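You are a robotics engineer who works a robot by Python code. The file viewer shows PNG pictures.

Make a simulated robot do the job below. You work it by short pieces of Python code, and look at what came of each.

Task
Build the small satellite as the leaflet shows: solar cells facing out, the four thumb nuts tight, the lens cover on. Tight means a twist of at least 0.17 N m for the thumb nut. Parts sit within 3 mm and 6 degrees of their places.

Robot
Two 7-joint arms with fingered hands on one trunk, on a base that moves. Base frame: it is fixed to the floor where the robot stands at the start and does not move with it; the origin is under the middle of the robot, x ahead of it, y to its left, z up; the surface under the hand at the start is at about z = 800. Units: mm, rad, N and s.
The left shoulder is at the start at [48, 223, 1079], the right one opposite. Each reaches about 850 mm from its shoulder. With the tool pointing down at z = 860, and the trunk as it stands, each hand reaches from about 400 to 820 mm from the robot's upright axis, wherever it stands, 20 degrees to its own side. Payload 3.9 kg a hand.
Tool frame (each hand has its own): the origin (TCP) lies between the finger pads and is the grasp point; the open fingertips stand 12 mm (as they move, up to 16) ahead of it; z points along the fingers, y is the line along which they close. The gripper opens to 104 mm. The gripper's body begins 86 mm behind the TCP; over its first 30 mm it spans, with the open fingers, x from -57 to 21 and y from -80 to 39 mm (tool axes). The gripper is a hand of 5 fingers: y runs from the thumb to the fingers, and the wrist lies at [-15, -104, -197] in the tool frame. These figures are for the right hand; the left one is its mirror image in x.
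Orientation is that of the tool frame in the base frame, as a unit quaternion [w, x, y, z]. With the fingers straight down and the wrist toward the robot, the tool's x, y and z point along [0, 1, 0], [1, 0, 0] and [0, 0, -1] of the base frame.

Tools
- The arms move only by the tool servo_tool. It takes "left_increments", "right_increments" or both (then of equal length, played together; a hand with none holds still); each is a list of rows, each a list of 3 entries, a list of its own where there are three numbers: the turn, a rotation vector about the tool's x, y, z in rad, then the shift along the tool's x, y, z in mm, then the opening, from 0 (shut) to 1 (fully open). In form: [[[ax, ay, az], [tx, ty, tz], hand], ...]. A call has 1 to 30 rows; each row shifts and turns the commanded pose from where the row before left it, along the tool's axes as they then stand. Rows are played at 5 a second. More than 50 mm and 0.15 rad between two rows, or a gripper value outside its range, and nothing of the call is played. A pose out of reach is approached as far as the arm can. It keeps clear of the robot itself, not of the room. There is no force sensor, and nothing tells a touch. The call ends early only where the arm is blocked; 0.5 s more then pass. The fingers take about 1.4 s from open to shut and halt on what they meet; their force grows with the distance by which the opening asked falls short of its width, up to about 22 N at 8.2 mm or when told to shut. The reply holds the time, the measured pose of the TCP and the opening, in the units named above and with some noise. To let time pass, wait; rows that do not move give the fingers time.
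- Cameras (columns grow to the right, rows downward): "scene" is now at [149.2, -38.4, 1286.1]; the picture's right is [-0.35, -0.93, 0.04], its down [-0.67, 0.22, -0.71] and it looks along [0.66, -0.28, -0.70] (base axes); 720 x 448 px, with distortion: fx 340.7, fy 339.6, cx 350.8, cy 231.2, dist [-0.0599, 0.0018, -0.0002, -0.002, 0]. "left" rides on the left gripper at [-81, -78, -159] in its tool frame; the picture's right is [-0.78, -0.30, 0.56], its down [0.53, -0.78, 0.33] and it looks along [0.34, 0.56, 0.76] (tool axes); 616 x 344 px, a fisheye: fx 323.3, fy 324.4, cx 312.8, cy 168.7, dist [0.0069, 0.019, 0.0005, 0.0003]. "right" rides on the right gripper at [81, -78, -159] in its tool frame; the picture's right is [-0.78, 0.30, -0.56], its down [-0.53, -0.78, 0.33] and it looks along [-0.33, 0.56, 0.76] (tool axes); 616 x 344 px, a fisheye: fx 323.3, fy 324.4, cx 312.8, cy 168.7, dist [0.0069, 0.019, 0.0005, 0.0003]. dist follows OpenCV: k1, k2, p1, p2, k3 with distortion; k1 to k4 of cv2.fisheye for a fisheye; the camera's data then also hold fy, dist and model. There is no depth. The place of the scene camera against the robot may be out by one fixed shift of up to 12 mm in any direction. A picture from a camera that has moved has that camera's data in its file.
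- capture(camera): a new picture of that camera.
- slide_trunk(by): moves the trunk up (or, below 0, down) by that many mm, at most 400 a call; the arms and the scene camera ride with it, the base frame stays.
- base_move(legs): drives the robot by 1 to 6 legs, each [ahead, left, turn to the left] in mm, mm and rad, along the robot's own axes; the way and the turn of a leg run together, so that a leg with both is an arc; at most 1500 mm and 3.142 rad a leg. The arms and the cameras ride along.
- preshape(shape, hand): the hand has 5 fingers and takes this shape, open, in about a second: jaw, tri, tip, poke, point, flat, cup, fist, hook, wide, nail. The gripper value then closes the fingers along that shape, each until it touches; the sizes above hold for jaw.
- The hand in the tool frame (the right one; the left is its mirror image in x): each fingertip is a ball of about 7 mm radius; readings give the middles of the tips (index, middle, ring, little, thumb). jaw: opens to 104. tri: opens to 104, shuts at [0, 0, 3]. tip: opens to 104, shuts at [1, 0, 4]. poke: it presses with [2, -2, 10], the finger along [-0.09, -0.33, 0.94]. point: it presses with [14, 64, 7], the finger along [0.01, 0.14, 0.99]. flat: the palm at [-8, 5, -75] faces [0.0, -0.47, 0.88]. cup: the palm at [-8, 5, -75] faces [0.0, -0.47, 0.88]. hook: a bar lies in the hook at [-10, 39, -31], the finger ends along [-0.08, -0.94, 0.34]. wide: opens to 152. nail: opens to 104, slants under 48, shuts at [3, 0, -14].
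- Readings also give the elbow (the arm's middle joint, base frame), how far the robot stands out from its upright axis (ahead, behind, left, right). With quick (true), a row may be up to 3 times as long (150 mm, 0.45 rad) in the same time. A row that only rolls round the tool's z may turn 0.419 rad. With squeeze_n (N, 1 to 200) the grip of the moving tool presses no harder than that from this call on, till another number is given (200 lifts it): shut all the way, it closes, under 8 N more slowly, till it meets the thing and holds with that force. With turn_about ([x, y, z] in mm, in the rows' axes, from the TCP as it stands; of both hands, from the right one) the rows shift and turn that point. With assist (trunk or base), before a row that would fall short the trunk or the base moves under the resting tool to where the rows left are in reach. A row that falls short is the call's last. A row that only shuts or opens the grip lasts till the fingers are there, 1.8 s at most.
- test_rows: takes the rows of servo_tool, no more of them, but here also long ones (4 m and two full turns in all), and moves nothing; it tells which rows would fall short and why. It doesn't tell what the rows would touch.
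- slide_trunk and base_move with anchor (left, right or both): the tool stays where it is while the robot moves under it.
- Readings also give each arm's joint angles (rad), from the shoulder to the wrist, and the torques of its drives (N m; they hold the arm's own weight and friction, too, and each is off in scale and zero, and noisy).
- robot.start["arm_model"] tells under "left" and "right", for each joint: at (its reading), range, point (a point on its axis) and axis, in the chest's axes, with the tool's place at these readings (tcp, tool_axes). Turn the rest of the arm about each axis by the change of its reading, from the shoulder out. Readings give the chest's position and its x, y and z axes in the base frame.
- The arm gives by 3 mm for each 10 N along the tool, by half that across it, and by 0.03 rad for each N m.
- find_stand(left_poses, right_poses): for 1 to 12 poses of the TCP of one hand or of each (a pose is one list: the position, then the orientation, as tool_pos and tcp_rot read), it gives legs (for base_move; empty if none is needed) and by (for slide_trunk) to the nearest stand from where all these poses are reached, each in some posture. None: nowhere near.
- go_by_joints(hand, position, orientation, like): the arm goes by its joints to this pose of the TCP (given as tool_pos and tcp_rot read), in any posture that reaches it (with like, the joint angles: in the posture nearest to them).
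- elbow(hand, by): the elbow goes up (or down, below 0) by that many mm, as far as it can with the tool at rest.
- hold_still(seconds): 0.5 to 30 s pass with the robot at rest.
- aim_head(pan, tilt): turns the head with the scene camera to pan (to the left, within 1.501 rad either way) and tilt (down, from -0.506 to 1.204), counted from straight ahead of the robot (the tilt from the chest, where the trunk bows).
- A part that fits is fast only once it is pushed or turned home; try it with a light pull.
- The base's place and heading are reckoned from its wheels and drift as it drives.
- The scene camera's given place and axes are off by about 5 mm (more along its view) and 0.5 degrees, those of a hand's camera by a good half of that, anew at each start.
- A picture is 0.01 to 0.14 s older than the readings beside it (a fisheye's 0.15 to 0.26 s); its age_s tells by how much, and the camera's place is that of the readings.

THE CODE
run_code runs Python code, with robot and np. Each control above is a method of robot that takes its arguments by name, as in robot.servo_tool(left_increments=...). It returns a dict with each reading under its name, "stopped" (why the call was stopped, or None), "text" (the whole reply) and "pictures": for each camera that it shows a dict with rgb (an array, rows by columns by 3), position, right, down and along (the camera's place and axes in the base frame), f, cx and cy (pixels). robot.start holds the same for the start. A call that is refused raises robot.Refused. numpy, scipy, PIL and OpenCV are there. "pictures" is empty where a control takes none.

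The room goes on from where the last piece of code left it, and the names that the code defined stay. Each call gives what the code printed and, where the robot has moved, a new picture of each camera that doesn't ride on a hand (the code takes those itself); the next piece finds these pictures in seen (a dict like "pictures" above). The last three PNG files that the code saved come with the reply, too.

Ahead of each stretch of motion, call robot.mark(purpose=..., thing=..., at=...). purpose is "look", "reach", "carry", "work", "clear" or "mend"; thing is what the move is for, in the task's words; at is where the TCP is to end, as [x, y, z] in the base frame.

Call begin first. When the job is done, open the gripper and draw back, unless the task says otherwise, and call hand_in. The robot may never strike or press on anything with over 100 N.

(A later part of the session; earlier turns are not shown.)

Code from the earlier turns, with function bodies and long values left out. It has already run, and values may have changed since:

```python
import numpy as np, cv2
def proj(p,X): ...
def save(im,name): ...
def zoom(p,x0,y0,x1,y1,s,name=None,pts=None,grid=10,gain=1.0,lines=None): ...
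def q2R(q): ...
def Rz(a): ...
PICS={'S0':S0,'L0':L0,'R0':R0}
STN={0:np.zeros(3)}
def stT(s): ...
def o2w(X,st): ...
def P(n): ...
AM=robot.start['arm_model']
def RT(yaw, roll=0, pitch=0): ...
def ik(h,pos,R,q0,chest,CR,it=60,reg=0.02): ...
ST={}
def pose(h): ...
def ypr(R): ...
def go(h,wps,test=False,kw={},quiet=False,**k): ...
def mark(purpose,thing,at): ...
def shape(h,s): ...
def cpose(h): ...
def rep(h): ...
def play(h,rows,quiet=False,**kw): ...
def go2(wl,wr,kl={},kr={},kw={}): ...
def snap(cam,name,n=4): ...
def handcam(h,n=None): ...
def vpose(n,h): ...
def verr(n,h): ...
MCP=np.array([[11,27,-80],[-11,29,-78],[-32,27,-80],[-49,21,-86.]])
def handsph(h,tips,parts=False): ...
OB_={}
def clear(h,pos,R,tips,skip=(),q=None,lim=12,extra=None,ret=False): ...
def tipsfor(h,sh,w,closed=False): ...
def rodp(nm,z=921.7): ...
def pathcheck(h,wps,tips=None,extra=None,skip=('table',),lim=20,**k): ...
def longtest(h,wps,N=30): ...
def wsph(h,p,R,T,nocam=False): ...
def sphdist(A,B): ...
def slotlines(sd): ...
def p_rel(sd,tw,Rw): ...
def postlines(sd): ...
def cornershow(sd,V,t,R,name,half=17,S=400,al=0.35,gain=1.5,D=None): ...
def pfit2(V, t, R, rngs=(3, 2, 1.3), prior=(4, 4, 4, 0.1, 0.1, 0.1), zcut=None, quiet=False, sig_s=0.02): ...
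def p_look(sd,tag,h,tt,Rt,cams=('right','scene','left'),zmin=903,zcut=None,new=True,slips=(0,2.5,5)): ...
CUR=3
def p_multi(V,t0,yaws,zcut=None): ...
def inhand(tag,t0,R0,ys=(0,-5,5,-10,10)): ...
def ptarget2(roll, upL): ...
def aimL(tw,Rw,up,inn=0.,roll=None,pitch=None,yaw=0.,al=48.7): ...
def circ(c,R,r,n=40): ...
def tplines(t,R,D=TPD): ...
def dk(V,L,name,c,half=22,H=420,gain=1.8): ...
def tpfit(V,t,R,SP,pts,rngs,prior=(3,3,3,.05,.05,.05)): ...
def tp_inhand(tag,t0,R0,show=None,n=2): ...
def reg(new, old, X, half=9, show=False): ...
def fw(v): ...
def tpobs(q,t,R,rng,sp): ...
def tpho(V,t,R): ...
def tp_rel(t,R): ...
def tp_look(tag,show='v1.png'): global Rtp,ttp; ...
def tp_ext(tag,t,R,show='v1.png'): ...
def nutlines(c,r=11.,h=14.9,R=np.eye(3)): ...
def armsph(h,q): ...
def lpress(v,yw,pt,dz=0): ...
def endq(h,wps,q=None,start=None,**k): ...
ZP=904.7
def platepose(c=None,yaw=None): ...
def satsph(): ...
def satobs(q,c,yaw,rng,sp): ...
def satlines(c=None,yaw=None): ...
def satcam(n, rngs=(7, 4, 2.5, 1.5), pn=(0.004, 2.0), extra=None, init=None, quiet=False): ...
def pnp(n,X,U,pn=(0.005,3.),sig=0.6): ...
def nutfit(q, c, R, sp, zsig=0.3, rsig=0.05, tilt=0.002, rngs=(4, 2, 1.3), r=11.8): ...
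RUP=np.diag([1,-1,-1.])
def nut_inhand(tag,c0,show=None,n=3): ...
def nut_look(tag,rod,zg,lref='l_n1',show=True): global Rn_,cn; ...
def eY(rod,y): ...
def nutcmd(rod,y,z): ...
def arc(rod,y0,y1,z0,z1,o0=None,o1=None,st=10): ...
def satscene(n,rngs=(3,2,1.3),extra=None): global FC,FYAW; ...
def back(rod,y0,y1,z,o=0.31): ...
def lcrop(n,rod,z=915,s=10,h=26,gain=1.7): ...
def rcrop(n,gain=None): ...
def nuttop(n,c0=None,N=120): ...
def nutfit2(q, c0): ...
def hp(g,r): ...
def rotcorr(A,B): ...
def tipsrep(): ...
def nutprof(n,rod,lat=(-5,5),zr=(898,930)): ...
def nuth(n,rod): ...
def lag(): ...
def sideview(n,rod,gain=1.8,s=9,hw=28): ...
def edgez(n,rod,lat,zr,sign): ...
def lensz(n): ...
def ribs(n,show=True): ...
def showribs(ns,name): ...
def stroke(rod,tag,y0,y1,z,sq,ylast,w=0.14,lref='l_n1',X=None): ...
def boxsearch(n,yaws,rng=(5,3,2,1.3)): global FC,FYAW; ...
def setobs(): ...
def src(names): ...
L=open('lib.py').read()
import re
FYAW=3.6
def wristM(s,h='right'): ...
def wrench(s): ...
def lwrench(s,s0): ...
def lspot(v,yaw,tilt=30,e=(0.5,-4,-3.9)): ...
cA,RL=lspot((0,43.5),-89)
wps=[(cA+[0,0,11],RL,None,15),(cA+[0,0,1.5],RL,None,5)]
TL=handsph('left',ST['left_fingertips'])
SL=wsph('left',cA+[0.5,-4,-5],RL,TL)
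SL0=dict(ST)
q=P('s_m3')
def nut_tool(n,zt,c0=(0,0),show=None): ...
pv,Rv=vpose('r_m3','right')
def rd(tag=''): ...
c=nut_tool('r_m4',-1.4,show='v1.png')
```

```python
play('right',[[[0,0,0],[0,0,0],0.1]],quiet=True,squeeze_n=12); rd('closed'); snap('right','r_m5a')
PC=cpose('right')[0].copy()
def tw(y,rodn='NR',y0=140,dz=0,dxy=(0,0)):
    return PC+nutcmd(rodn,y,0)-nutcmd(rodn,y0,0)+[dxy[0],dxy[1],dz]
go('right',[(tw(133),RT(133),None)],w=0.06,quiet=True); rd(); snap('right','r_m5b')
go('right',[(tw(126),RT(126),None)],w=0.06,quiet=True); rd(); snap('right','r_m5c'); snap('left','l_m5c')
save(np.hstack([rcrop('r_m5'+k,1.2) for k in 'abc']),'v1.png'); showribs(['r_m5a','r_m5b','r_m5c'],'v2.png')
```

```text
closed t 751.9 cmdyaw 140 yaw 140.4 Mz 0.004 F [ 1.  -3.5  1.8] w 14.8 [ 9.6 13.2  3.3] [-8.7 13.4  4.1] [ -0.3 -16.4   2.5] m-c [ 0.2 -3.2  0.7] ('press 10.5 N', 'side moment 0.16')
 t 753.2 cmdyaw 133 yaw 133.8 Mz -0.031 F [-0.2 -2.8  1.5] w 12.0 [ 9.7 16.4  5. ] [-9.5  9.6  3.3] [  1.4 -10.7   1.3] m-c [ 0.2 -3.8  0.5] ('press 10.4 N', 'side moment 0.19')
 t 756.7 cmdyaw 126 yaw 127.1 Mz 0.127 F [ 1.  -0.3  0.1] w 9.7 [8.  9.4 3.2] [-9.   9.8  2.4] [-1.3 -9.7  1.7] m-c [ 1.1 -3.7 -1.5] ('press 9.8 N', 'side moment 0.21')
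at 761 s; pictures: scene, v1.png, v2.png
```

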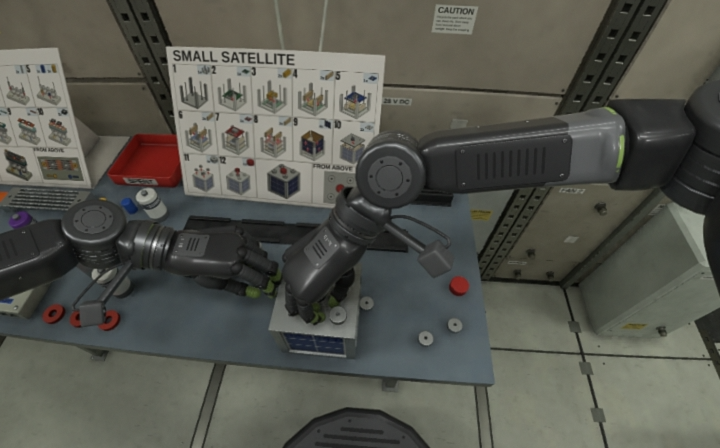

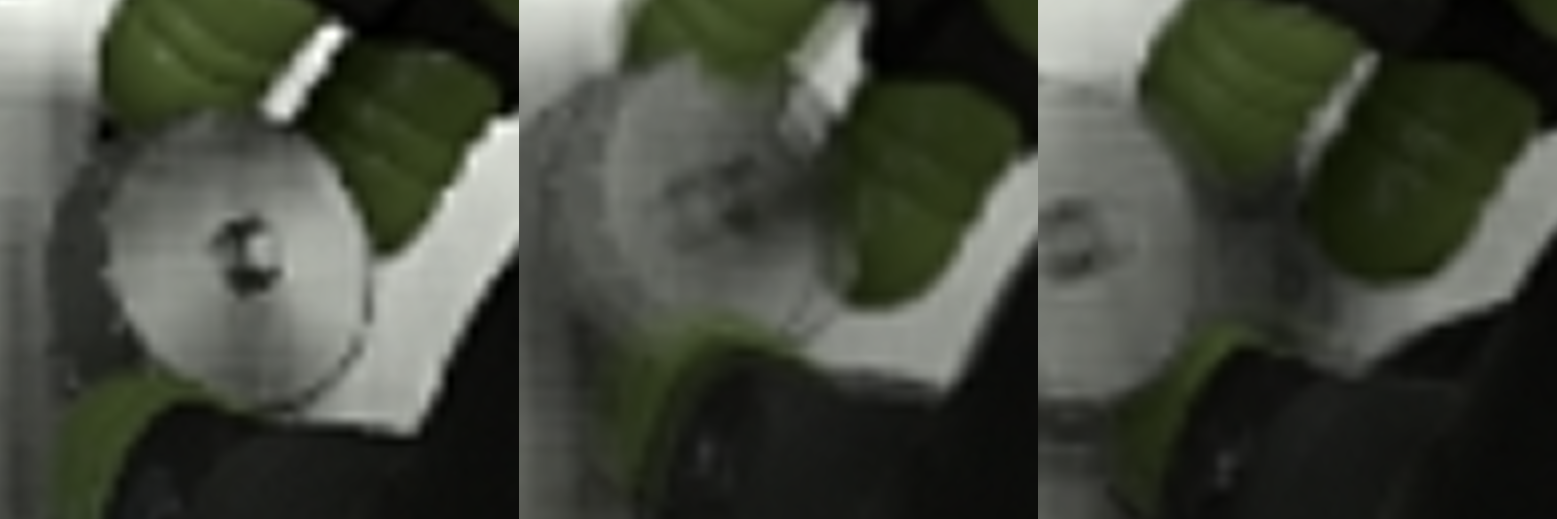

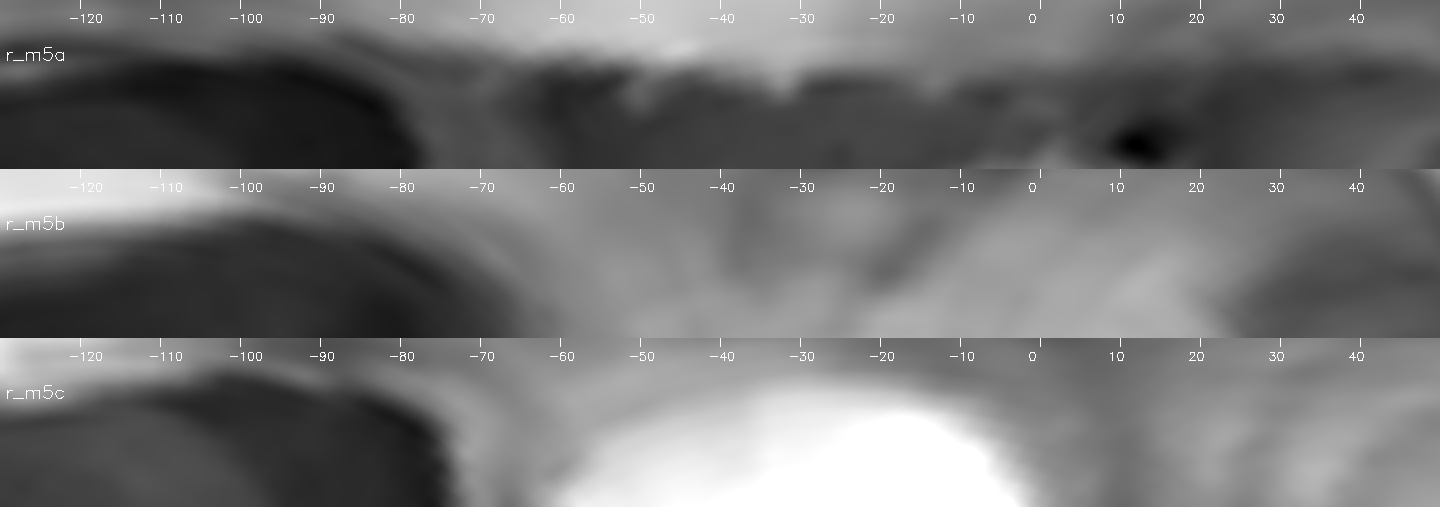

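```python
mark('mend','satellite box: hands off, as it creeps',cpose('right')[0]+[0,0,17])
go2([(cpose('left')[0]+[0,0,12],None,None,6)],[(cpose('right')[0]+[0,0,17],None,None,8)])
snap('scene','s_m6');snap('right','r_m6');snap('left','l_m6')
save(zoom(PICS['s_m6'],230,235,400,380,7,gain=1.4),'v1.png')
save(np.hstack([cv2.resize(PICS[n]['rgb'],None,fx=1.6,fy=1.6,interpolation=cv2.INTER_CUBIC) for n in('r_m6','l_m6')]),'v2.png')
save(np.hstack([cv2.resize(PICS[n]['rgb'],None,fx=1.6,fy=1.6,interpolation=cv2.INTER_CUBIC) for n in('l_m4','l_m5c')]),'v3.png')
```

```text
left t 762.2 pos [ 403.   -458.14  916.2 ] ypr [-85.74  -0.07 -30.04] w 18.5 meas-cmd [-0.   -2.55 -1.64] [-0.05  0.07  0.15] stopped None q [0.782, 1.351, -1.178, 2.082, 2.487, -0.721, -1.532]
right t 762.2 pos [ 376.7  -555.14  936.5 ] ypr [126.98  -0.18   0.18] w 10.0 meas-cmd [-0.24 -3.3  -0.86] [-0.04 -0.25  0.98] stopped None q [1.641, 0.305, -1.772, 1.881, 2.018, -0.894, -0.846]
at 762 s; pictures: scene, v1.png, v2.png, v3.png
```

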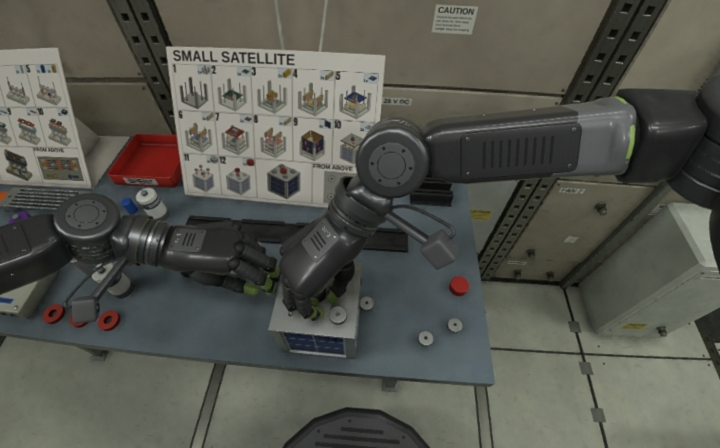

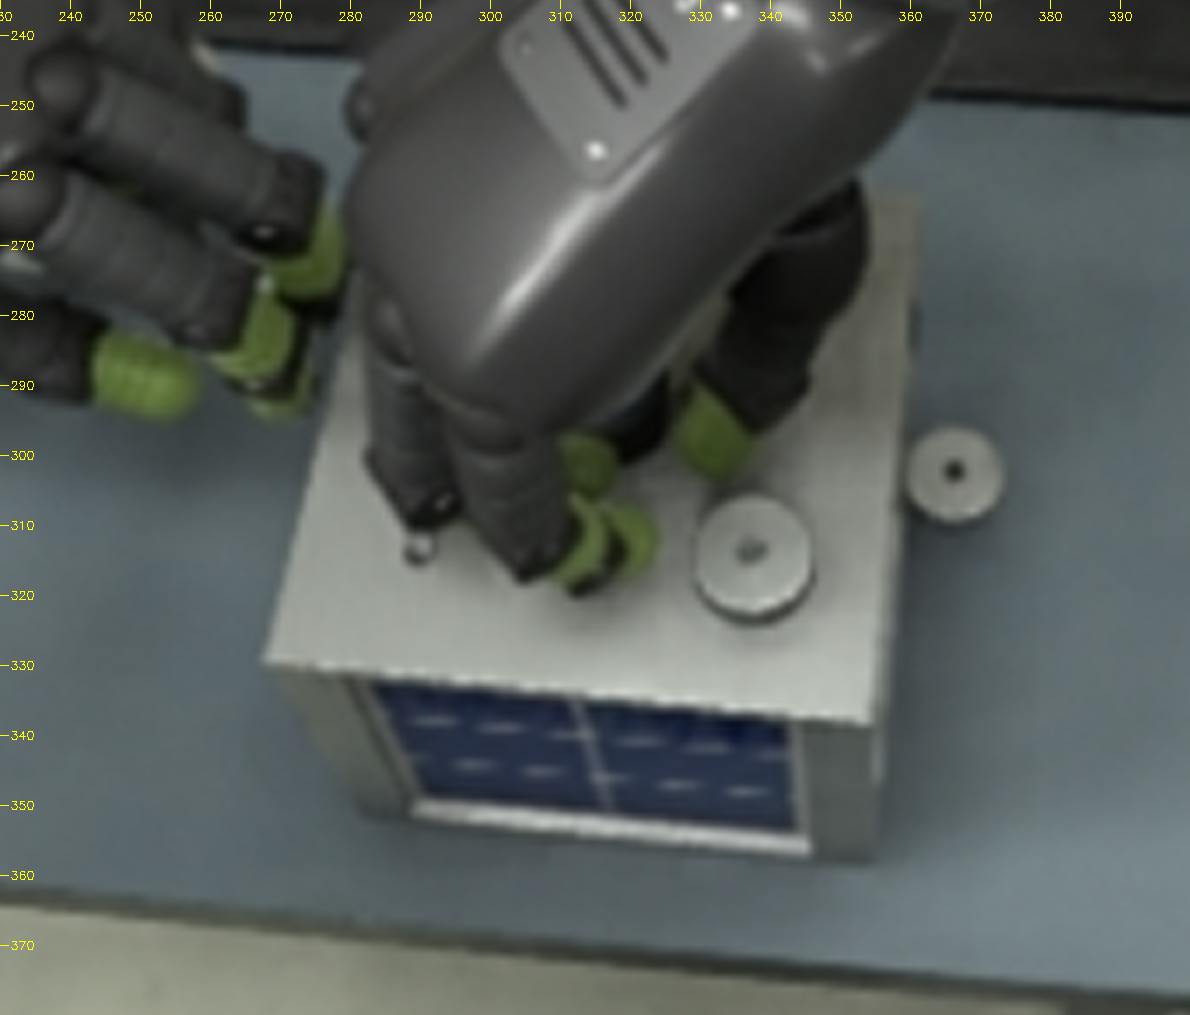

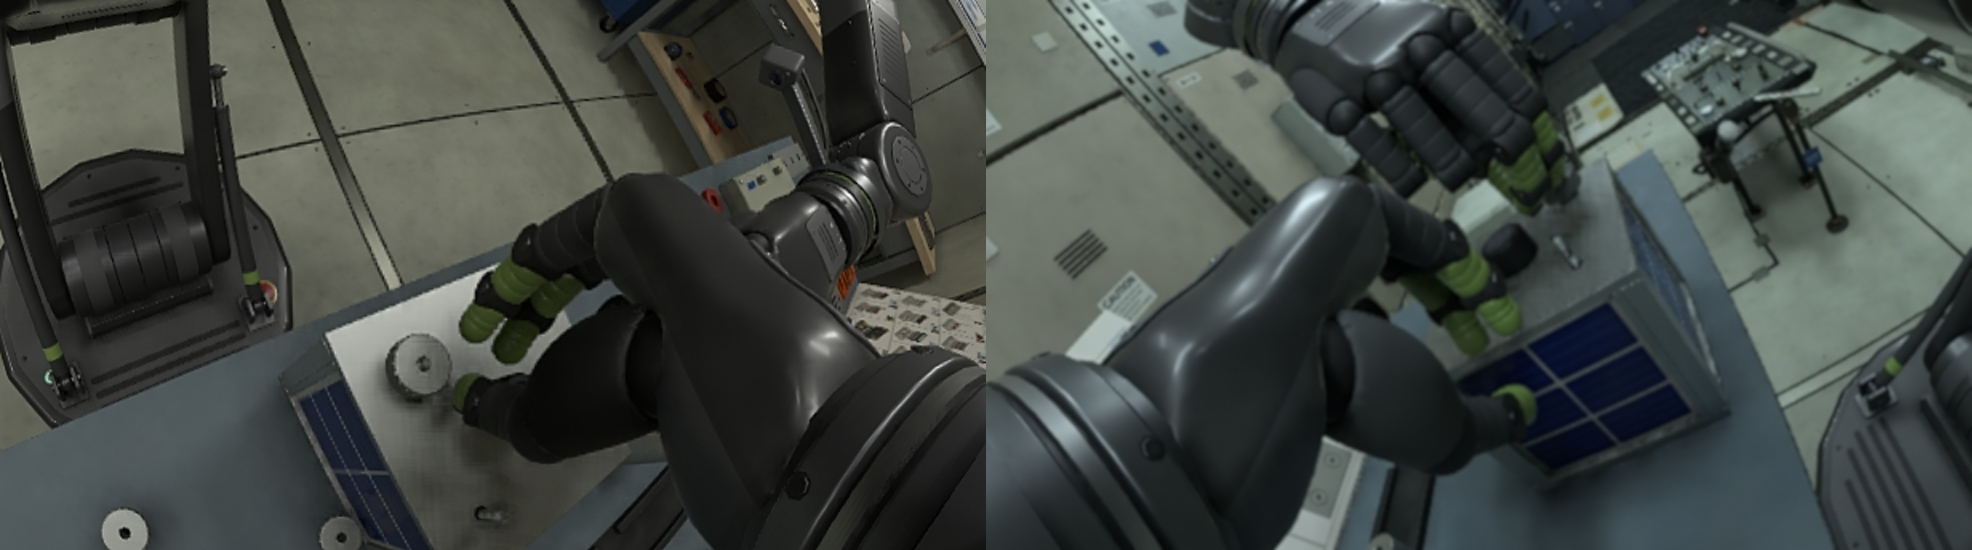

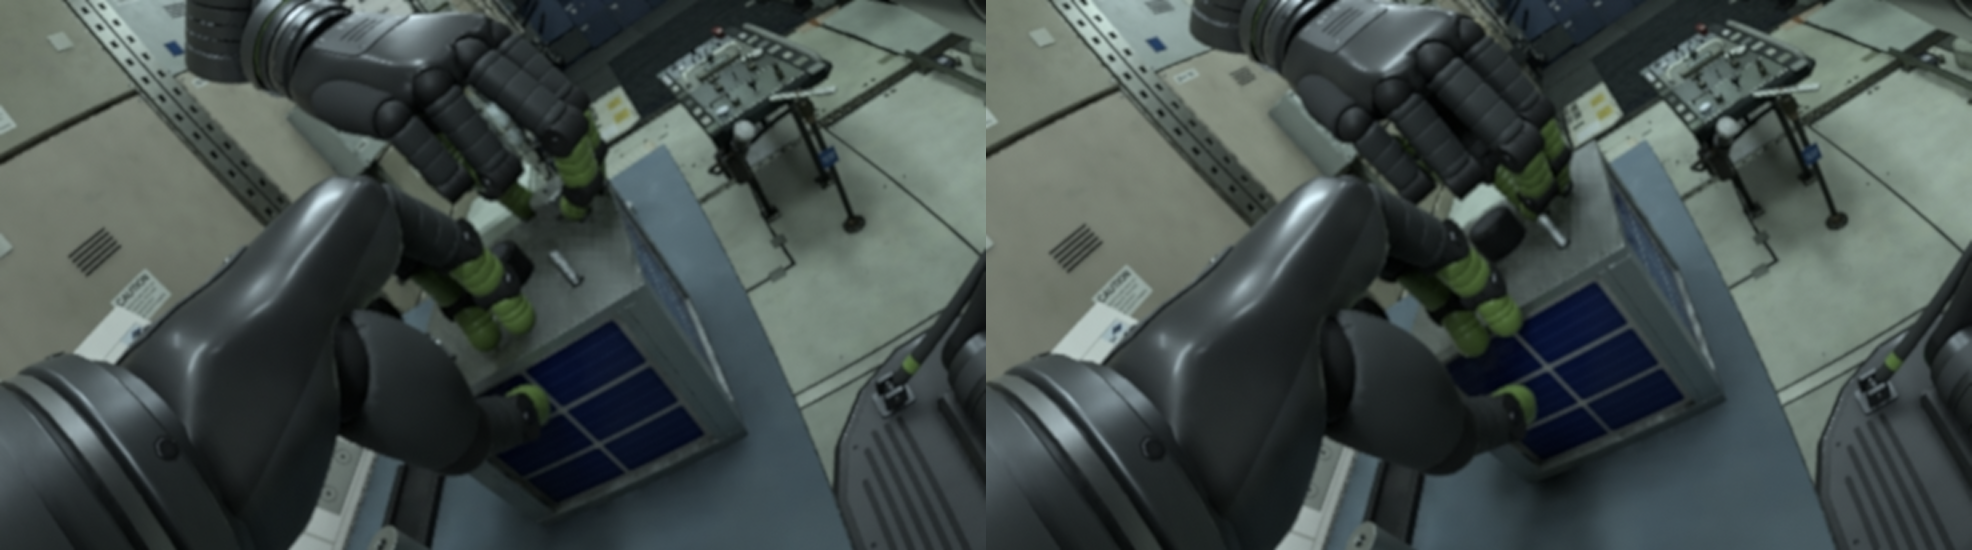

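```python
FC=np.array([400.,-538.]);FYAW=-1
boxsearch('s_m6',[-2,0])
q=P('s_m6'); save(zoom(q,230,235,400,380,7,gain=1.4,lines=[proj(q,l) for l in satlines()]),'v1.png')
setobs()
for k,o in OB_.items():
    print(k,o if not isinstance(o,dict) else {a:np.round(b,1).tolist() if not isinstance(b,str) else b for a,b in o.items()})
print(MCP); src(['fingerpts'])
print({k:v for k,v in ST.items() if 'chest' in k or 'shoulder' in k or 'elbow' in k})
for n in ['fingerpts','margins','ikmin','armpts','go','go2','play','shape']:
    ms=list(re.finditer(r'^def '+n+r'\(.*?\n(?=\S)',L,re.S|re.M))
    if ms: print(ms[-1].group(0))
```

```text
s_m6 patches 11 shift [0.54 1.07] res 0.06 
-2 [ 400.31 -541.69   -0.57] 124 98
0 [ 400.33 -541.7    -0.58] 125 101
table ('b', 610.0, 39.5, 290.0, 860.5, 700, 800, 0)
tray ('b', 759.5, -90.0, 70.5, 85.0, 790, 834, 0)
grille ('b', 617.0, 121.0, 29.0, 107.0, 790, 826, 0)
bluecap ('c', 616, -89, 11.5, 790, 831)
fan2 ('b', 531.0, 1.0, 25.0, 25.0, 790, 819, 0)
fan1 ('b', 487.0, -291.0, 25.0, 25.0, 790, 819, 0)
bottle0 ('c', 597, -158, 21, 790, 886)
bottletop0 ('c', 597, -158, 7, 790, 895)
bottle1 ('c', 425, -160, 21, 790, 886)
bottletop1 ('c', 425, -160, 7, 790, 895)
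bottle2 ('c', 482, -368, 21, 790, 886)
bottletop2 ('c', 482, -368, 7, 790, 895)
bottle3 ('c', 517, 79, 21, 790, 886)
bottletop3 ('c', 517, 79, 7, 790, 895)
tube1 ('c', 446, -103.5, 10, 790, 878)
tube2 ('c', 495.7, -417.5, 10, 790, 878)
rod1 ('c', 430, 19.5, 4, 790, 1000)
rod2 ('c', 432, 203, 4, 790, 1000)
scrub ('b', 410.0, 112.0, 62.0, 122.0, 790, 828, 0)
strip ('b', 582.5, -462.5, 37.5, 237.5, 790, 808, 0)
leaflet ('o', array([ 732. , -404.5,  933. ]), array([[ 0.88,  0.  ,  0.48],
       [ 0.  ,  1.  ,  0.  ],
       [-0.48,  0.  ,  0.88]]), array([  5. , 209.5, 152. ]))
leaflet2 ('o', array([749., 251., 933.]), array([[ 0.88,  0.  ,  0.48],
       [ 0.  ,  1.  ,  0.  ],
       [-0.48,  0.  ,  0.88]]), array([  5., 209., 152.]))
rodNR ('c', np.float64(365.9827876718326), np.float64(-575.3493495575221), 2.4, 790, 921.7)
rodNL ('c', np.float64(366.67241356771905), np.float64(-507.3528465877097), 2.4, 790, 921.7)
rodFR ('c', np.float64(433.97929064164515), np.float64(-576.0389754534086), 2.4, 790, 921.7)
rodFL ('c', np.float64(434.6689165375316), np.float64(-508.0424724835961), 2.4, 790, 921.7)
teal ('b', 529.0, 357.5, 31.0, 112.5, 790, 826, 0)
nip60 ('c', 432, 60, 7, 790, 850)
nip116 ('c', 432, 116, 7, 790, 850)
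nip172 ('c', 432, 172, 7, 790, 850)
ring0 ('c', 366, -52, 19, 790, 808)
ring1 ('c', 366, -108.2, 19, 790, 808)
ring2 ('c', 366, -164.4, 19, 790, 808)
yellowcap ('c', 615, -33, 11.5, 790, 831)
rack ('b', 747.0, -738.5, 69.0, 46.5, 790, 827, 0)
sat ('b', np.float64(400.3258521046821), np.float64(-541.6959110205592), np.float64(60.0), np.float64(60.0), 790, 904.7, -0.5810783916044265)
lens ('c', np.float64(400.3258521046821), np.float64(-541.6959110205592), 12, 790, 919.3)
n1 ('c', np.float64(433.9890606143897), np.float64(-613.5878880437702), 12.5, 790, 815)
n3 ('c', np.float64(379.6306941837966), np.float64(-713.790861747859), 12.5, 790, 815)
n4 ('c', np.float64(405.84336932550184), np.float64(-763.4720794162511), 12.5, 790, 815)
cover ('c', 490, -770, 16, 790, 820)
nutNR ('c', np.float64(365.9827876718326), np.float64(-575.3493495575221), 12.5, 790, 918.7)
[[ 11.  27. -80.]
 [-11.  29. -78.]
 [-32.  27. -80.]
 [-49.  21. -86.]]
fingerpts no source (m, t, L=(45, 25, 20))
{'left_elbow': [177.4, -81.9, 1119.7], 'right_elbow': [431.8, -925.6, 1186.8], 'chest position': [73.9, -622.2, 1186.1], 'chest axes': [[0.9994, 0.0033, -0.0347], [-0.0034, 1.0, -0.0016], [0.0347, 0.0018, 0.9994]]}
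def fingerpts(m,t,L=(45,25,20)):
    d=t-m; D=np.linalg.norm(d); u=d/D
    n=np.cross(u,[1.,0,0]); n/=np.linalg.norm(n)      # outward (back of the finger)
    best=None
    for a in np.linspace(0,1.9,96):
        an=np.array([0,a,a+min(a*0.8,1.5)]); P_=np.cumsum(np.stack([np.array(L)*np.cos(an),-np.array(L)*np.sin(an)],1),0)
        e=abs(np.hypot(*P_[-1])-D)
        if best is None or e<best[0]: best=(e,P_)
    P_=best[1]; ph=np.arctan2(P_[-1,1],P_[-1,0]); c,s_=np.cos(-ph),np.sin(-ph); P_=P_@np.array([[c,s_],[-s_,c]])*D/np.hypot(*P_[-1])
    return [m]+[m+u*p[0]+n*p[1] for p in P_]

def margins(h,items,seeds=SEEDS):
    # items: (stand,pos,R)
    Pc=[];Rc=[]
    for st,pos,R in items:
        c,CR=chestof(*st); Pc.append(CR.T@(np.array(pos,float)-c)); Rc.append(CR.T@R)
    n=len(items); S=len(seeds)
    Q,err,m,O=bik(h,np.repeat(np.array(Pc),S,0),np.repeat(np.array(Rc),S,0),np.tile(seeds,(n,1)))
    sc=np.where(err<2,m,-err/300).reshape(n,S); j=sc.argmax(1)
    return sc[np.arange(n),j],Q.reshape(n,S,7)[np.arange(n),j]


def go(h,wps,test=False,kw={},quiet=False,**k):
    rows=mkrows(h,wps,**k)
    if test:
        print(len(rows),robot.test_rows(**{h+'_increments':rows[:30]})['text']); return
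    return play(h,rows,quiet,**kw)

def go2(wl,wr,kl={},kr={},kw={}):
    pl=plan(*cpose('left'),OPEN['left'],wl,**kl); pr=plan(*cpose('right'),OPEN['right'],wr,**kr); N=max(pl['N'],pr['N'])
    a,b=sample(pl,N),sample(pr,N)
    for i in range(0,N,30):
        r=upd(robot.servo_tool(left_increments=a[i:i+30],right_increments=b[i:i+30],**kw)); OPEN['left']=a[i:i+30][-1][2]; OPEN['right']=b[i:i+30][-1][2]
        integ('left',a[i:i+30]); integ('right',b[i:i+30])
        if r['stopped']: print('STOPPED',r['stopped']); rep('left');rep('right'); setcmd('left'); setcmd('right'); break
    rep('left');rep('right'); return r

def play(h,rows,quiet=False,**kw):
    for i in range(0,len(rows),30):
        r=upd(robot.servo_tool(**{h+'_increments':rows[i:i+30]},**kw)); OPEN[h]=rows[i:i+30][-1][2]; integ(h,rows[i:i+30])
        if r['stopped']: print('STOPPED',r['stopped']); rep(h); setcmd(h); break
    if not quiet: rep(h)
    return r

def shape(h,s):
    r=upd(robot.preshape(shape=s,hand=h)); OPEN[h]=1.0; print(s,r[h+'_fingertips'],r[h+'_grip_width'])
at 762 s; pictures: v1.png
```

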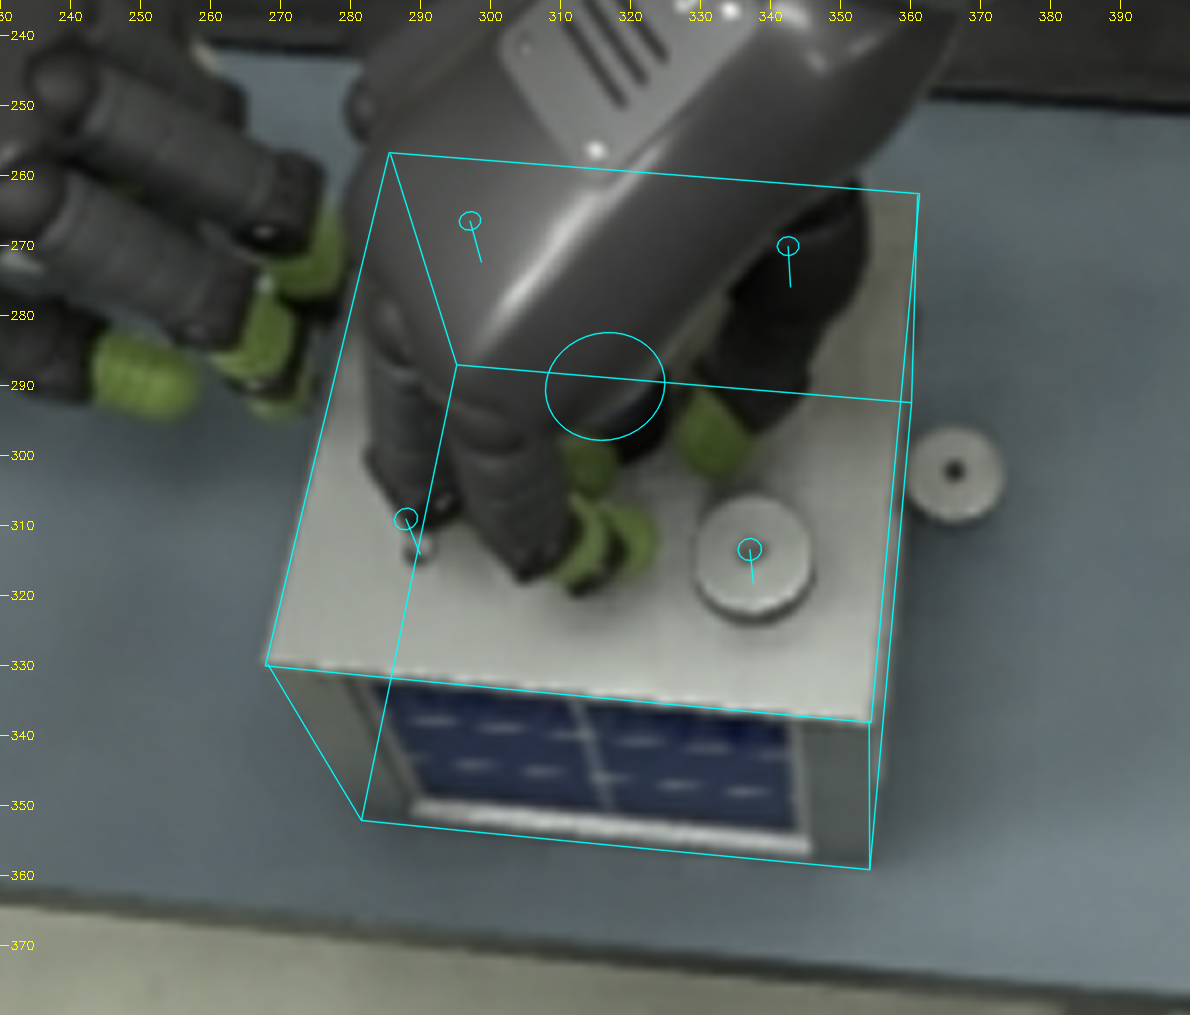

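```python
def widesph(w,h='left'):
    a=w/2+7; z=np.interp(w,[104,120,136,152],[3,-1,-6,-13])
    T=np.array([[6,a,z],[-11,a,z+1],[-27,a+1,z-4],[-43,a-2,z-23],[0,-a,z-1]],float)
    if h=='left': T[:,0]*=-1
    return handsph(h,T)
def lhold(c,yaw,beta,zi,dep=8):
    # index tip zi high, dep mm past the left face
    R=RT(yaw,-90+beta,0); t=np.r_[c[:2],zi]+Rz(yaw)@[0,60-dep,0]; return t-R@[-6,0,-1],R
FC0,FY0=FC.copy(),FYAW
q0=np.array(ST['left_joint angles']); rg=np.array(AM['left']['range'])
TR=tipsfor('right','tri',32)
for c,yw in[((400.3,-541.7),-0.6),((412,-522),0),((412,-522),10),((420,-518),10),((420,-518),0)]:
  for beta in(0,15,30,45):
    zi=888; p,R=lhold(c,yw,beta,zi,8+beta*0.2)
    q,mm,ee=endq('left',[(p+[0,30,80],R,None),(p,R,None)])
    cl=clear('left',p,R,widesph(122),skip=('sat','rodNR','rodNL','rodFL','rodFR','lens','nutNR'),q=q,lim=25)
    SL=np.vstack([wsph('left',p,R,widesph(122)),armsph('left',q)])
    d={}
    for k,(sx,sy) in dict(FL=(1,1),NL=(-1,1),NR=(-1,-1)).items():
        r_=np.r_[c,917]+Rz(yw)@[34*sx,34*sy,0]; d[k]=min((round(sphdist(wsph('right',r_,RT(y),TR),SL)),y) for y in range(10,171,10))
    print(c,yw,beta,'margin %.2f err %.1f'%(mm,ee),np.round(q,1),cl,d)
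```

```text
(400.3, -541.7) -0.6 0 margin 0.01 err 10.4 [-0.3  0.9 -0.3  2.   2.8 -0.5 -0.6] [(13.8, 'tube2', 'little'), (22.5, 'table', 'little')] {'FL': (15, 10), 'NL': (20, 130), 'NR': (58, 120)}
(400.3, -541.7) -0.6 15 margin 0.01 err 17.4 [-0.3  1.1 -0.4  2.1  2.7 -0.2 -0.6] [(11.2, 'tube2', 'little'), (20.8, 'bottle2', 'little')] {'FL': (12, 20), 'NL': (18, 110), 'NR': (56, 120)}
(400.3, -541.7) -0.6 30 margin 0.01 err 12.5 [ 0.2  1.3 -0.9  2.3  2.8  0.1 -0.7] [(9.8, 'tube2', 'little'), (18.4, 'bottle2', 'little')] {'FL': (4, 80), 'NL': (11, 120), 'NR': (54, 120)}
(400.3, -541.7) -0.6 45 margin 0.01 err 15.4 [ 0.7  1.3 -1.4  2.4  0.1 -0.5  2. ] [(11.0, 'tube2', 'little'), (23.2, 'bottle2', 'little')] {'FL': (-25, 10), 'NL': (-3, 120), 'NR': (35, 10)}
(412, -522) 0 0 margin 0.01 err 13.9 [-0.3  0.9 -0.3  1.9  2.8 -0.5 -0.6] [(-2.7, 'tube2', 'little'), (5.5, 'bottle2', 'little'), (19.5, 'bottletop2', 'little'), (22.1, 'table', 'wrist')] {'FL': (15, 10), 'NL': (20, 130), 'NR': (58, 120)}
(412, -522) 0 15 margin 0.01 err 24.5 [-0.3  1.1 -0.4  2.1  2.7 -0.3 -0.6] [(-5.2, 'tube2', 'little'), (-1.9, 'bottle2', 'little'), (12.1, 'bottletop2', 'little')] {'FL': (12, 20), 'NL': (18, 110), 'NR': (56, 120)}
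(412, -522) 0 30 margin 0.01 err 23.7 [ 0.2  1.4 -0.9  2.3  2.7  0.1 -0.5] [(-4.7, 'tube2', 'little'), (-4.4, 'bottle2', 'little'), (9.6, 'bottletop2', 'little')] {'FL': (4, 80), 'NL': (11, 120), 'NR': (54, 120)}
(412, -522) 0 45 margin 0.03 err 0.0 [ 0.7  1.4 -1.4  2.4  0.2 -0.4  1.9] [(-3.0, 'tube2', 'littletip'), (4.9, 'bottle2', 'little'), (12.5, 'bottletop2', 'little')] {'FL': (-25, 10), 'NL': (-3, 10), 'NR': (33, 10)}
(412, -522) 10 0 margin 0.01 err 22.4 [-0.5  0.7 -0.2  2.   2.8 -0.4 -0.7] [(9.7, 'bottle2', 'little'), (12.4, 'tube2', 'little'), (22.5, 'table', 'little'), (23.7, 'bottletop2', 'little')] {'FL': (15, 10), 'NL': (20, 140), 'NR': (58, 130)}
(412, -522) 10 15 margin 0.01 err 47.7 [-0.5  1.  -0.2  2.2  2.8 -0.1 -0.7] [(6.1, 'bottle2', 'little'), (14.3, 'tube2', 'ring'), (20.1, 'bottletop2', 'little')] {'FL': (12, 30), 'NL': (18, 120), 'NR': (56, 130)}
(412, -522) 10 30 margin 0.01 err 62.0 [ 0.9  1.4 -1.8  2.4  2.2  0.5 -0. ] [(5.1, 'bottle2', 'little'), (13.9, 'tube2', 'ring'), (19.1, 'bottletop2', 'little')] {'FL': (4, 90), 'NL': (11, 10), 'NR': (54, 130)}
(412, -522) 10 45 margin 0.01 err 51.9 [-1.1  2.2  0.2  2.5  2.5  0.9 -0. ] [(7.8, 'bottle2', 'little'), (14.1, 'tube2', 'ring'), (20.2, 'bottletop2', 'little')] {'FL': (-25, 20), 'NL': (-13, 10), 'NR': (13, 10)}
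(420, -518) 10 0 margin 0.01 err 19.9 [-0.5  0.8 -0.2  2.   2.8 -0.4 -0.7] [(1.2, 'bottle2', 'little'), (4.9, 'tube2', 'little'), (15.2, 'bottletop2', 'little'), (22.5, 'table', 'little')] {'FL': (15, 10), 'NL': (20, 140), 'NR': (58, 130)}
(420, -518) 10 15 margin 0.01 err 41.3 [-0.5  1.  -0.2  2.2  2.8 -0.1 -0.7] [(-2.8, 'bottle2', 'little'), (5.4, 'tube2', 'ring'), (11.2, 'bottletop2', 'little')] {'FL': (12, 30), 'NL': (18, 120), 'NR': (56, 130)}
(420, -518) 10 30 margin 0.01 err 59.4 [ 0.6  1.4 -1.5  2.3  2.3  0.4 -0.1] [(-3.8, 'bottle2', 'little'), (5.1, 'tube2', 'ring'), (10.2, 'bottletop2', 'little')] {'FL': (4, 90), 'NL': (11, 10), 'NR': (54, 130)}
(420, -518) 10 45 margin 0.01 err 38.7 [ 0.8  1.4 -1.6  2.5 -0.1 -0.6  2.3] [(0.2, 'bottle2', 'little'), (5.5, 'tube2', 'ring'), (11.3, 'bottletop2', 'little')] {'FL': (-25, 20), 'NL': (-13, 10), 'NR': (13, 10)}
(420, -518) 0 0 margin 0.01 err 12.0 [-0.3  0.9 -0.3  1.9  2.8 -0.5 -0.6] [(-11.1, 'tube2', 'little'), (-1.6, 'bottle2', 'little'), (12.4, 'bottletop2', 'little'), (21.1, 'table', 'wrist')] {'FL': (15, 10), 'NL': (20, 130), 'NR': (58, 120)}
(420, -518) 0 15 margin 0.01 err 19.5 [-0.3  1.1 -0.4  2.1  2.7 -0.3 -0.6] [(-12.4, 'tube2', 'little'), (-9.1, 'bottle2', 'little'), (4.9, 'bottletop2', 'little')] {'FL': (12, 20), 'NL': (18, 110), 'NR': (56, 120)}
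(420, -518) 0 30 margin 0.01 err 19.0 [ 0.2  1.4 -0.9  2.2  2.8  0.1 -0.6] [(-11.3, 'bottle2', 'little'), (-10.8, 'tube2', 'littletip'), (2.7, 'bottletop2', 'little')] {'FL': (4, 80), 'NL': (11, 120), 'NR': (54, 120)}
(420, -518) 0 45 margin 0.05 err 0.0 [ 0.7  1.4 -1.3  2.4  0.2 -0.4  1.9] [(-9.1, 'tube2', 'littletip'), (2.0, 'bottle2', 'little'), (6.3, 'bottletop2', 'little')] {'FL': (-25, 10), 'NL': (-3, 10), 'NR': (33, 10)}
at 762 s; pictures: none, as the robot has not moved
```

```python
print(rg)
chest=o2w(np.array(ST['chest position']),CUR); CRm=stT(STN[CUR])[0]@np.array(ST['chest axes']).T
rs=np.random.RandomState(0)
def allik(h,p,R,n=150):
    rg=np.array(AM[h]['range']); S=rg[:,0]+rs.rand(n,7)*(rg[:,1]-rg[:,0]); out=[]
    for s in S:
        q,e,m,el=ik(h,p,R,s,chest,CRm,it=40)
        if e<1.5 and m>0.12: out.append((m,q,el))
    out.sort(key=lambda t:-t[0]); res=[]
    for m,q,el in out:
        if all(np.abs(q-r[1]).max()>0.5 for r in res): res.append((m,q,el))
    return res
for c,yw,beta in[((400.3,-541.7),-0.6,0),((400.3,-541.7),-0.6,15),((412,-522),10,0),((412,-522),10,15)]:
    p,R=lhold(c,yw,beta,888,8+beta*0.2); print(c,yw,beta,p)
    for m,q,el in allik('left',p,R,60): print('   %.2f'%m,np.round(q,2),np.round(el))
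p,R=lhold((400.3,-541.7),-0.6,10,888,10)
p0=cpose('left')[0]
longtest('left',[(p0+[-15,25,40],None,None),(p+[0,40,60],R,None),(p,R,None)])
```

```text
[[-1.15  2.97]
 [-0.4   2.57]
 [-2.57  2.57]
 [ 0.03  2.51]
 [-2.86  2.86]
 [-2.01  2.01]
 [-3.    3.  ]]
(400.3, -541.7) -0.6 0 [ 400.83 -490.7   882.  ]
   0.54 [-0.41  0.33  0.12  1.98  1.93 -0.91 -0.03] [  -3. -292.  893.]
   0.54 [-0.04  1.12 -0.81  1.98  0.46  0.5   1.78] [ 113. -111. 1024.]
   0.54 [ 0.37  1.21 -1.33  1.98  0.82  0.62  1.48] [ 159. -100. 1055.]
   0.54 [ 0.46  1.22 -1.44  1.98 -2.27 -0.65 -1.7 ] [ 168.  -99. 1061.]
   0.54 [ 0.94  1.19 -2.01  1.98 -2.05 -0.8  -1.85] [ 214. -102. 1087.]
   0.50 [ 0.98  1.18 -2.07  1.98  1.12  0.82  1.28] [ 219. -103. 1090.]
   0.21 [-0.24 -0.19  0.53  1.98  1.54 -1.5   0.07] [  42. -453.  864.]
(400.3, -541.7) -0.6 15 [ 400.82 -492.12  881.95]
   0.37 [-0.34  1.01 -0.34  2.14  2.37 -0.24 -0.32] [  63. -126. 1005.]
   0.37 [-0.38  0.2   0.24  2.14  1.5  -1.08  0.18] [  -0. -330.  880.]
   0.37 [ 0.19  1.28 -1.04  2.14 -2.23 -0.28 -1.87] [ 138.  -91. 1072.]
   0.37 [ 0.35  1.3  -1.22  2.14  1.03  0.32  1.18] [ 150.  -89. 1081.]
   0.37 [-0.09  1.21 -0.7   2.14  0.46  0.2   1.69] [ 110.  -99. 1049.]
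   0.37 [ 0.85  1.31 -1.79  2.14  1.24  0.45  1.02] [ 183.  -88. 1105.]
   0.37 [-0.25  1.11 -0.48  2.14 -0.24  0.18  2.34] [  85. -111. 1027.]
   0.37 [ 0.66  1.32 -1.58  2.14 -1.96 -0.4  -2.08] [ 171.  -88. 1097.]
   0.32 [ 1.24  1.26 -2.24  2.14 -1.78 -0.58 -2.19] [ 215.  -92. 1126.]
(412, -522) 10 0 [ 403.14 -471.77  882.  ]
   0.47 [-0.53  0.53 -0.    2.04  2.27 -0.54 -0.3 ] [ -24. -235.  931.]
   0.47 [-0.17  1.15 -0.77  2.04  0.87  0.54  1.35] [  95. -107. 1032.]
   0.47 [-0.15  1.16 -0.8   2.04 -2.25 -0.55 -1.81] [  99. -106. 1034.]
   0.47 [-0.43  0.94 -0.37  2.04  0.27  0.39  1.86] [  38. -141.  992.]
   0.47 [ 0.54  1.25 -1.62  2.04  1.22  0.79  1.11] [ 169.  -95. 1072.]
   0.47 [ 0.88  1.22 -2.03  2.04 -1.83 -0.91 -2.08] [ 202.  -98. 1087.]
   0.19 [-0.53  0.55 -0.02  2.04 -0.84  0.52  2.82] [ -22. -231.  933.]
(412, -522) 10 15 [ 403.39 -473.17  881.95]
   0.31 [-0.51  0.95 -0.21  2.21  2.47 -0.09 -0.46] [  27. -136. 1005.]
   0.31 [-0.52  0.29  0.21  2.21  1.5  -0.79  0.22] [ -36. -305.  903.]
   0.31 [-0.47  1.05 -0.31  2.21 -2.55 -0.09 -1.68] [  47. -119. 1022.]
   0.31 [-0.14  1.27 -0.76  2.21  1.41  0.33  0.75] [ 106.  -91. 1068.]
   0.31 [ 0.49  1.35 -1.49  2.21  1.53  0.52  0.7 ] [ 153.  -84. 1098.]
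   0.31 [-0.48  1.03 -0.29  2.21  0.37  0.08  1.68] [  43. -122. 1019.]
   0.31 [-0.5   0.98 -0.24  2.21 -0.37  0.08  2.39] [  32. -131. 1009.]
   0.31 [ 1.07  1.32 -2.13  2.21 -1.55 -0.67 -2.44] [ 191.  -87. 1120.]
every row is in reach
left fingertips at the last pose, as now bent (base frame): [[418.0, -496.0, 888.0], [419.0, -493.0, 872.0], [396.0, -432.0, 865.0], [395.0, -423.0, 854.0], [384.0, -493.0, 879.0]]
at 762 s; pictures: scene
```

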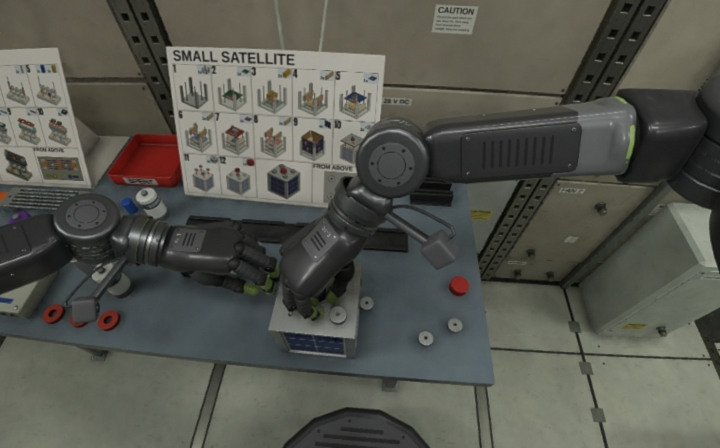

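```python
pH,RH=lhold(FC,FYAW,5,890,11); print(pH)
eL=np.array([0.5,-2,-3.5])
p0=cpose('left')[0]
wps=[(p0+[-5,20,35],None,None,20),(pH+[0,22,88]-eL,RH,None,25)]
pathcheck('left',wps,lim=30); longtest('left',wps)
SR=np.vstack([wsph('right',*pose('right'),handsph('right',ST['right_fingertips'])),armsph('right',np.array(ST['right_joint angles']))])
for w,d in[(152,(0,22,88)),(140,(0,6,50)),(138,(0,3,20)),(138,(0,0,0))]:
    print(w,d,clear('left',pH+d,RH,widesph(w),lim=25),round(sphdist(wsph('left',pH+d,RH,widesph(w)),SR)))
for c,yw in[((412,-524),8),((410,-524),10),((412,-526),10),((412,-524),12)]:
    p,R=lhold(c,yw,5,890,11); print(c,yw,clear('left',p,R,widesph(120),lim=25,skip=('sat',)),clear('left',p,R,widesph(134),lim=25,skip=('sat',)))
```

```text
[ 400.82 -493.17  883.94]
19 rows; margin 0.01 err 43.3 end elbow [  56. -100. 1050.] q [-0.51  1.14 -0.05  2.27  2.85 -0.3  -0.51] {'sat': (19.0, 'indextip', [402.0, -453.0, 923.0])}
every row is in reach
left fingertips at the last pose, as now bent (base frame): [[417.0, -472.0, 982.0], [418.0, -471.0, 965.0], [395.0, -410.0, 953.0], [394.0, -402.0, 942.0], [383.0, -470.0, 973.0]]
152 (0, 22, 88) [] 62
140 (0, 6, 50) [(12.9, 'tube2', 'little'), (13.2, 'sat', 'ringtip'), (17.6, 'bottle2', 'little')] 51
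138 (0, 3, 20) [(7.3, 'tube2', 'little'), (7.7, 'sat', 'thumbtip'), (19.8, 'bottle2', 'little')] 61
138 (0, 0, 0) [(6.4, 'sat', 'thumbtip'), (8.7, 'tube2', 'little'), (22.6, 'bottle2', 'little')] 72
(412, -524) 8 [(9.0, 'bottle2', 'little'), (9.5, 'tube2', 'little'), (23.0, 'bottletop2', 'little')] [(5.2, 'bottle2', 'little'), (5.9, 'tube2', 'little'), (19.2, 'bottletop2', 'little')]
(410, -524) 10 [(12.5, 'bottle2', 'little'), (15.1, 'tube2', 'little')] [(9.0, 'bottle2', 'little'), (11.9, 'tube2', 'littletip'), (23.0, 'bottletop2', 'little')]
(412, -526) 10 [(12.4, 'bottle2', 'little'), (13.2, 'tube2', 'little')] [(8.8, 'bottle2', 'little'), (9.8, 'tube2', 'little'), (22.8, 'bottletop2', 'little')]
(412, -524) 12 [(13.6, 'bottle2', 'little'), (16.9, 'tube2', 'little')] [(10.4, 'bottle2', 'little'), (13.4, 'tube2', 'ring'), (24.4, 'bottletop2', 'little')]
at 762 s; pictures: scene
```

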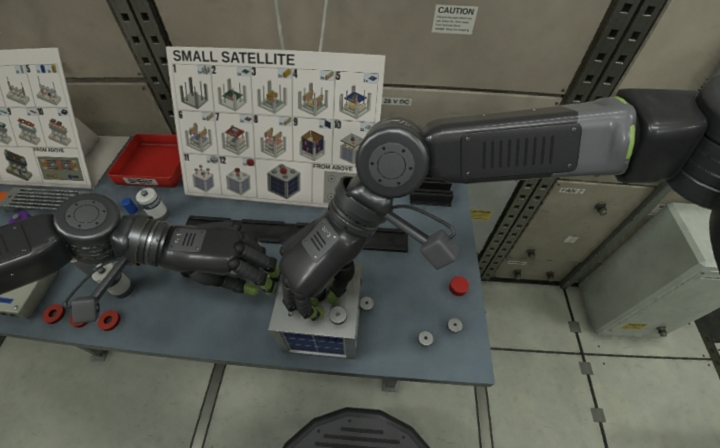

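```python
mark('reach','satellite frame, to hold it by its two left posts',pH)
go('left',wps,blend=20,w=0.12)
if not ST['stopped']:
    shape('left','wide'); rep('left'); print(ST['left_elbow'])
snap('scene','s_m7');snap('left','l_m7')
save(zoom(PICS['s_m7'],130,170,400,380,5,gain=1.4),'v1.png')
save(cv2.resize(PICS['l_m7']['rgb'],None,fx=2.4,fy=2.4,interpolation=cv2.INTER_CUBIC),'v2.png')
```

```text
left t 767.1 pos [ 399.5  -470.24  974.9 ] ypr [  0.48 -85.13   0.87] w 18.5 meas-cmd [-0.82 -1.07 -0.54] [-0.13  0.08  0.19] stopped None q [-0.518, 1.1, -0.038, 2.257, 2.758, -0.325, -0.431]
wide [[-6.0, 80.1, -11.8], [11.5, 81.8, -12.8], [28.3, 75.5, -11.4], [45.8, 69.7, -30.3], [0.5, -82.3, -14.2]] 149.6
left t 768.0 pos [ 399.6  -470.14  974.9 ] ypr [  0.48 -85.13   0.87] w 149.6 meas-cmd [-0.72 -0.97 -0.54] [-0.13  0.08  0.19] stopped None q [-0.518, 1.1, -0.038, 2.257, 2.758, -0.326, -0.431]
[50.8, -109.3, 1042.4]
at 768 s; pictures: scene, v1.png, v2.png
```

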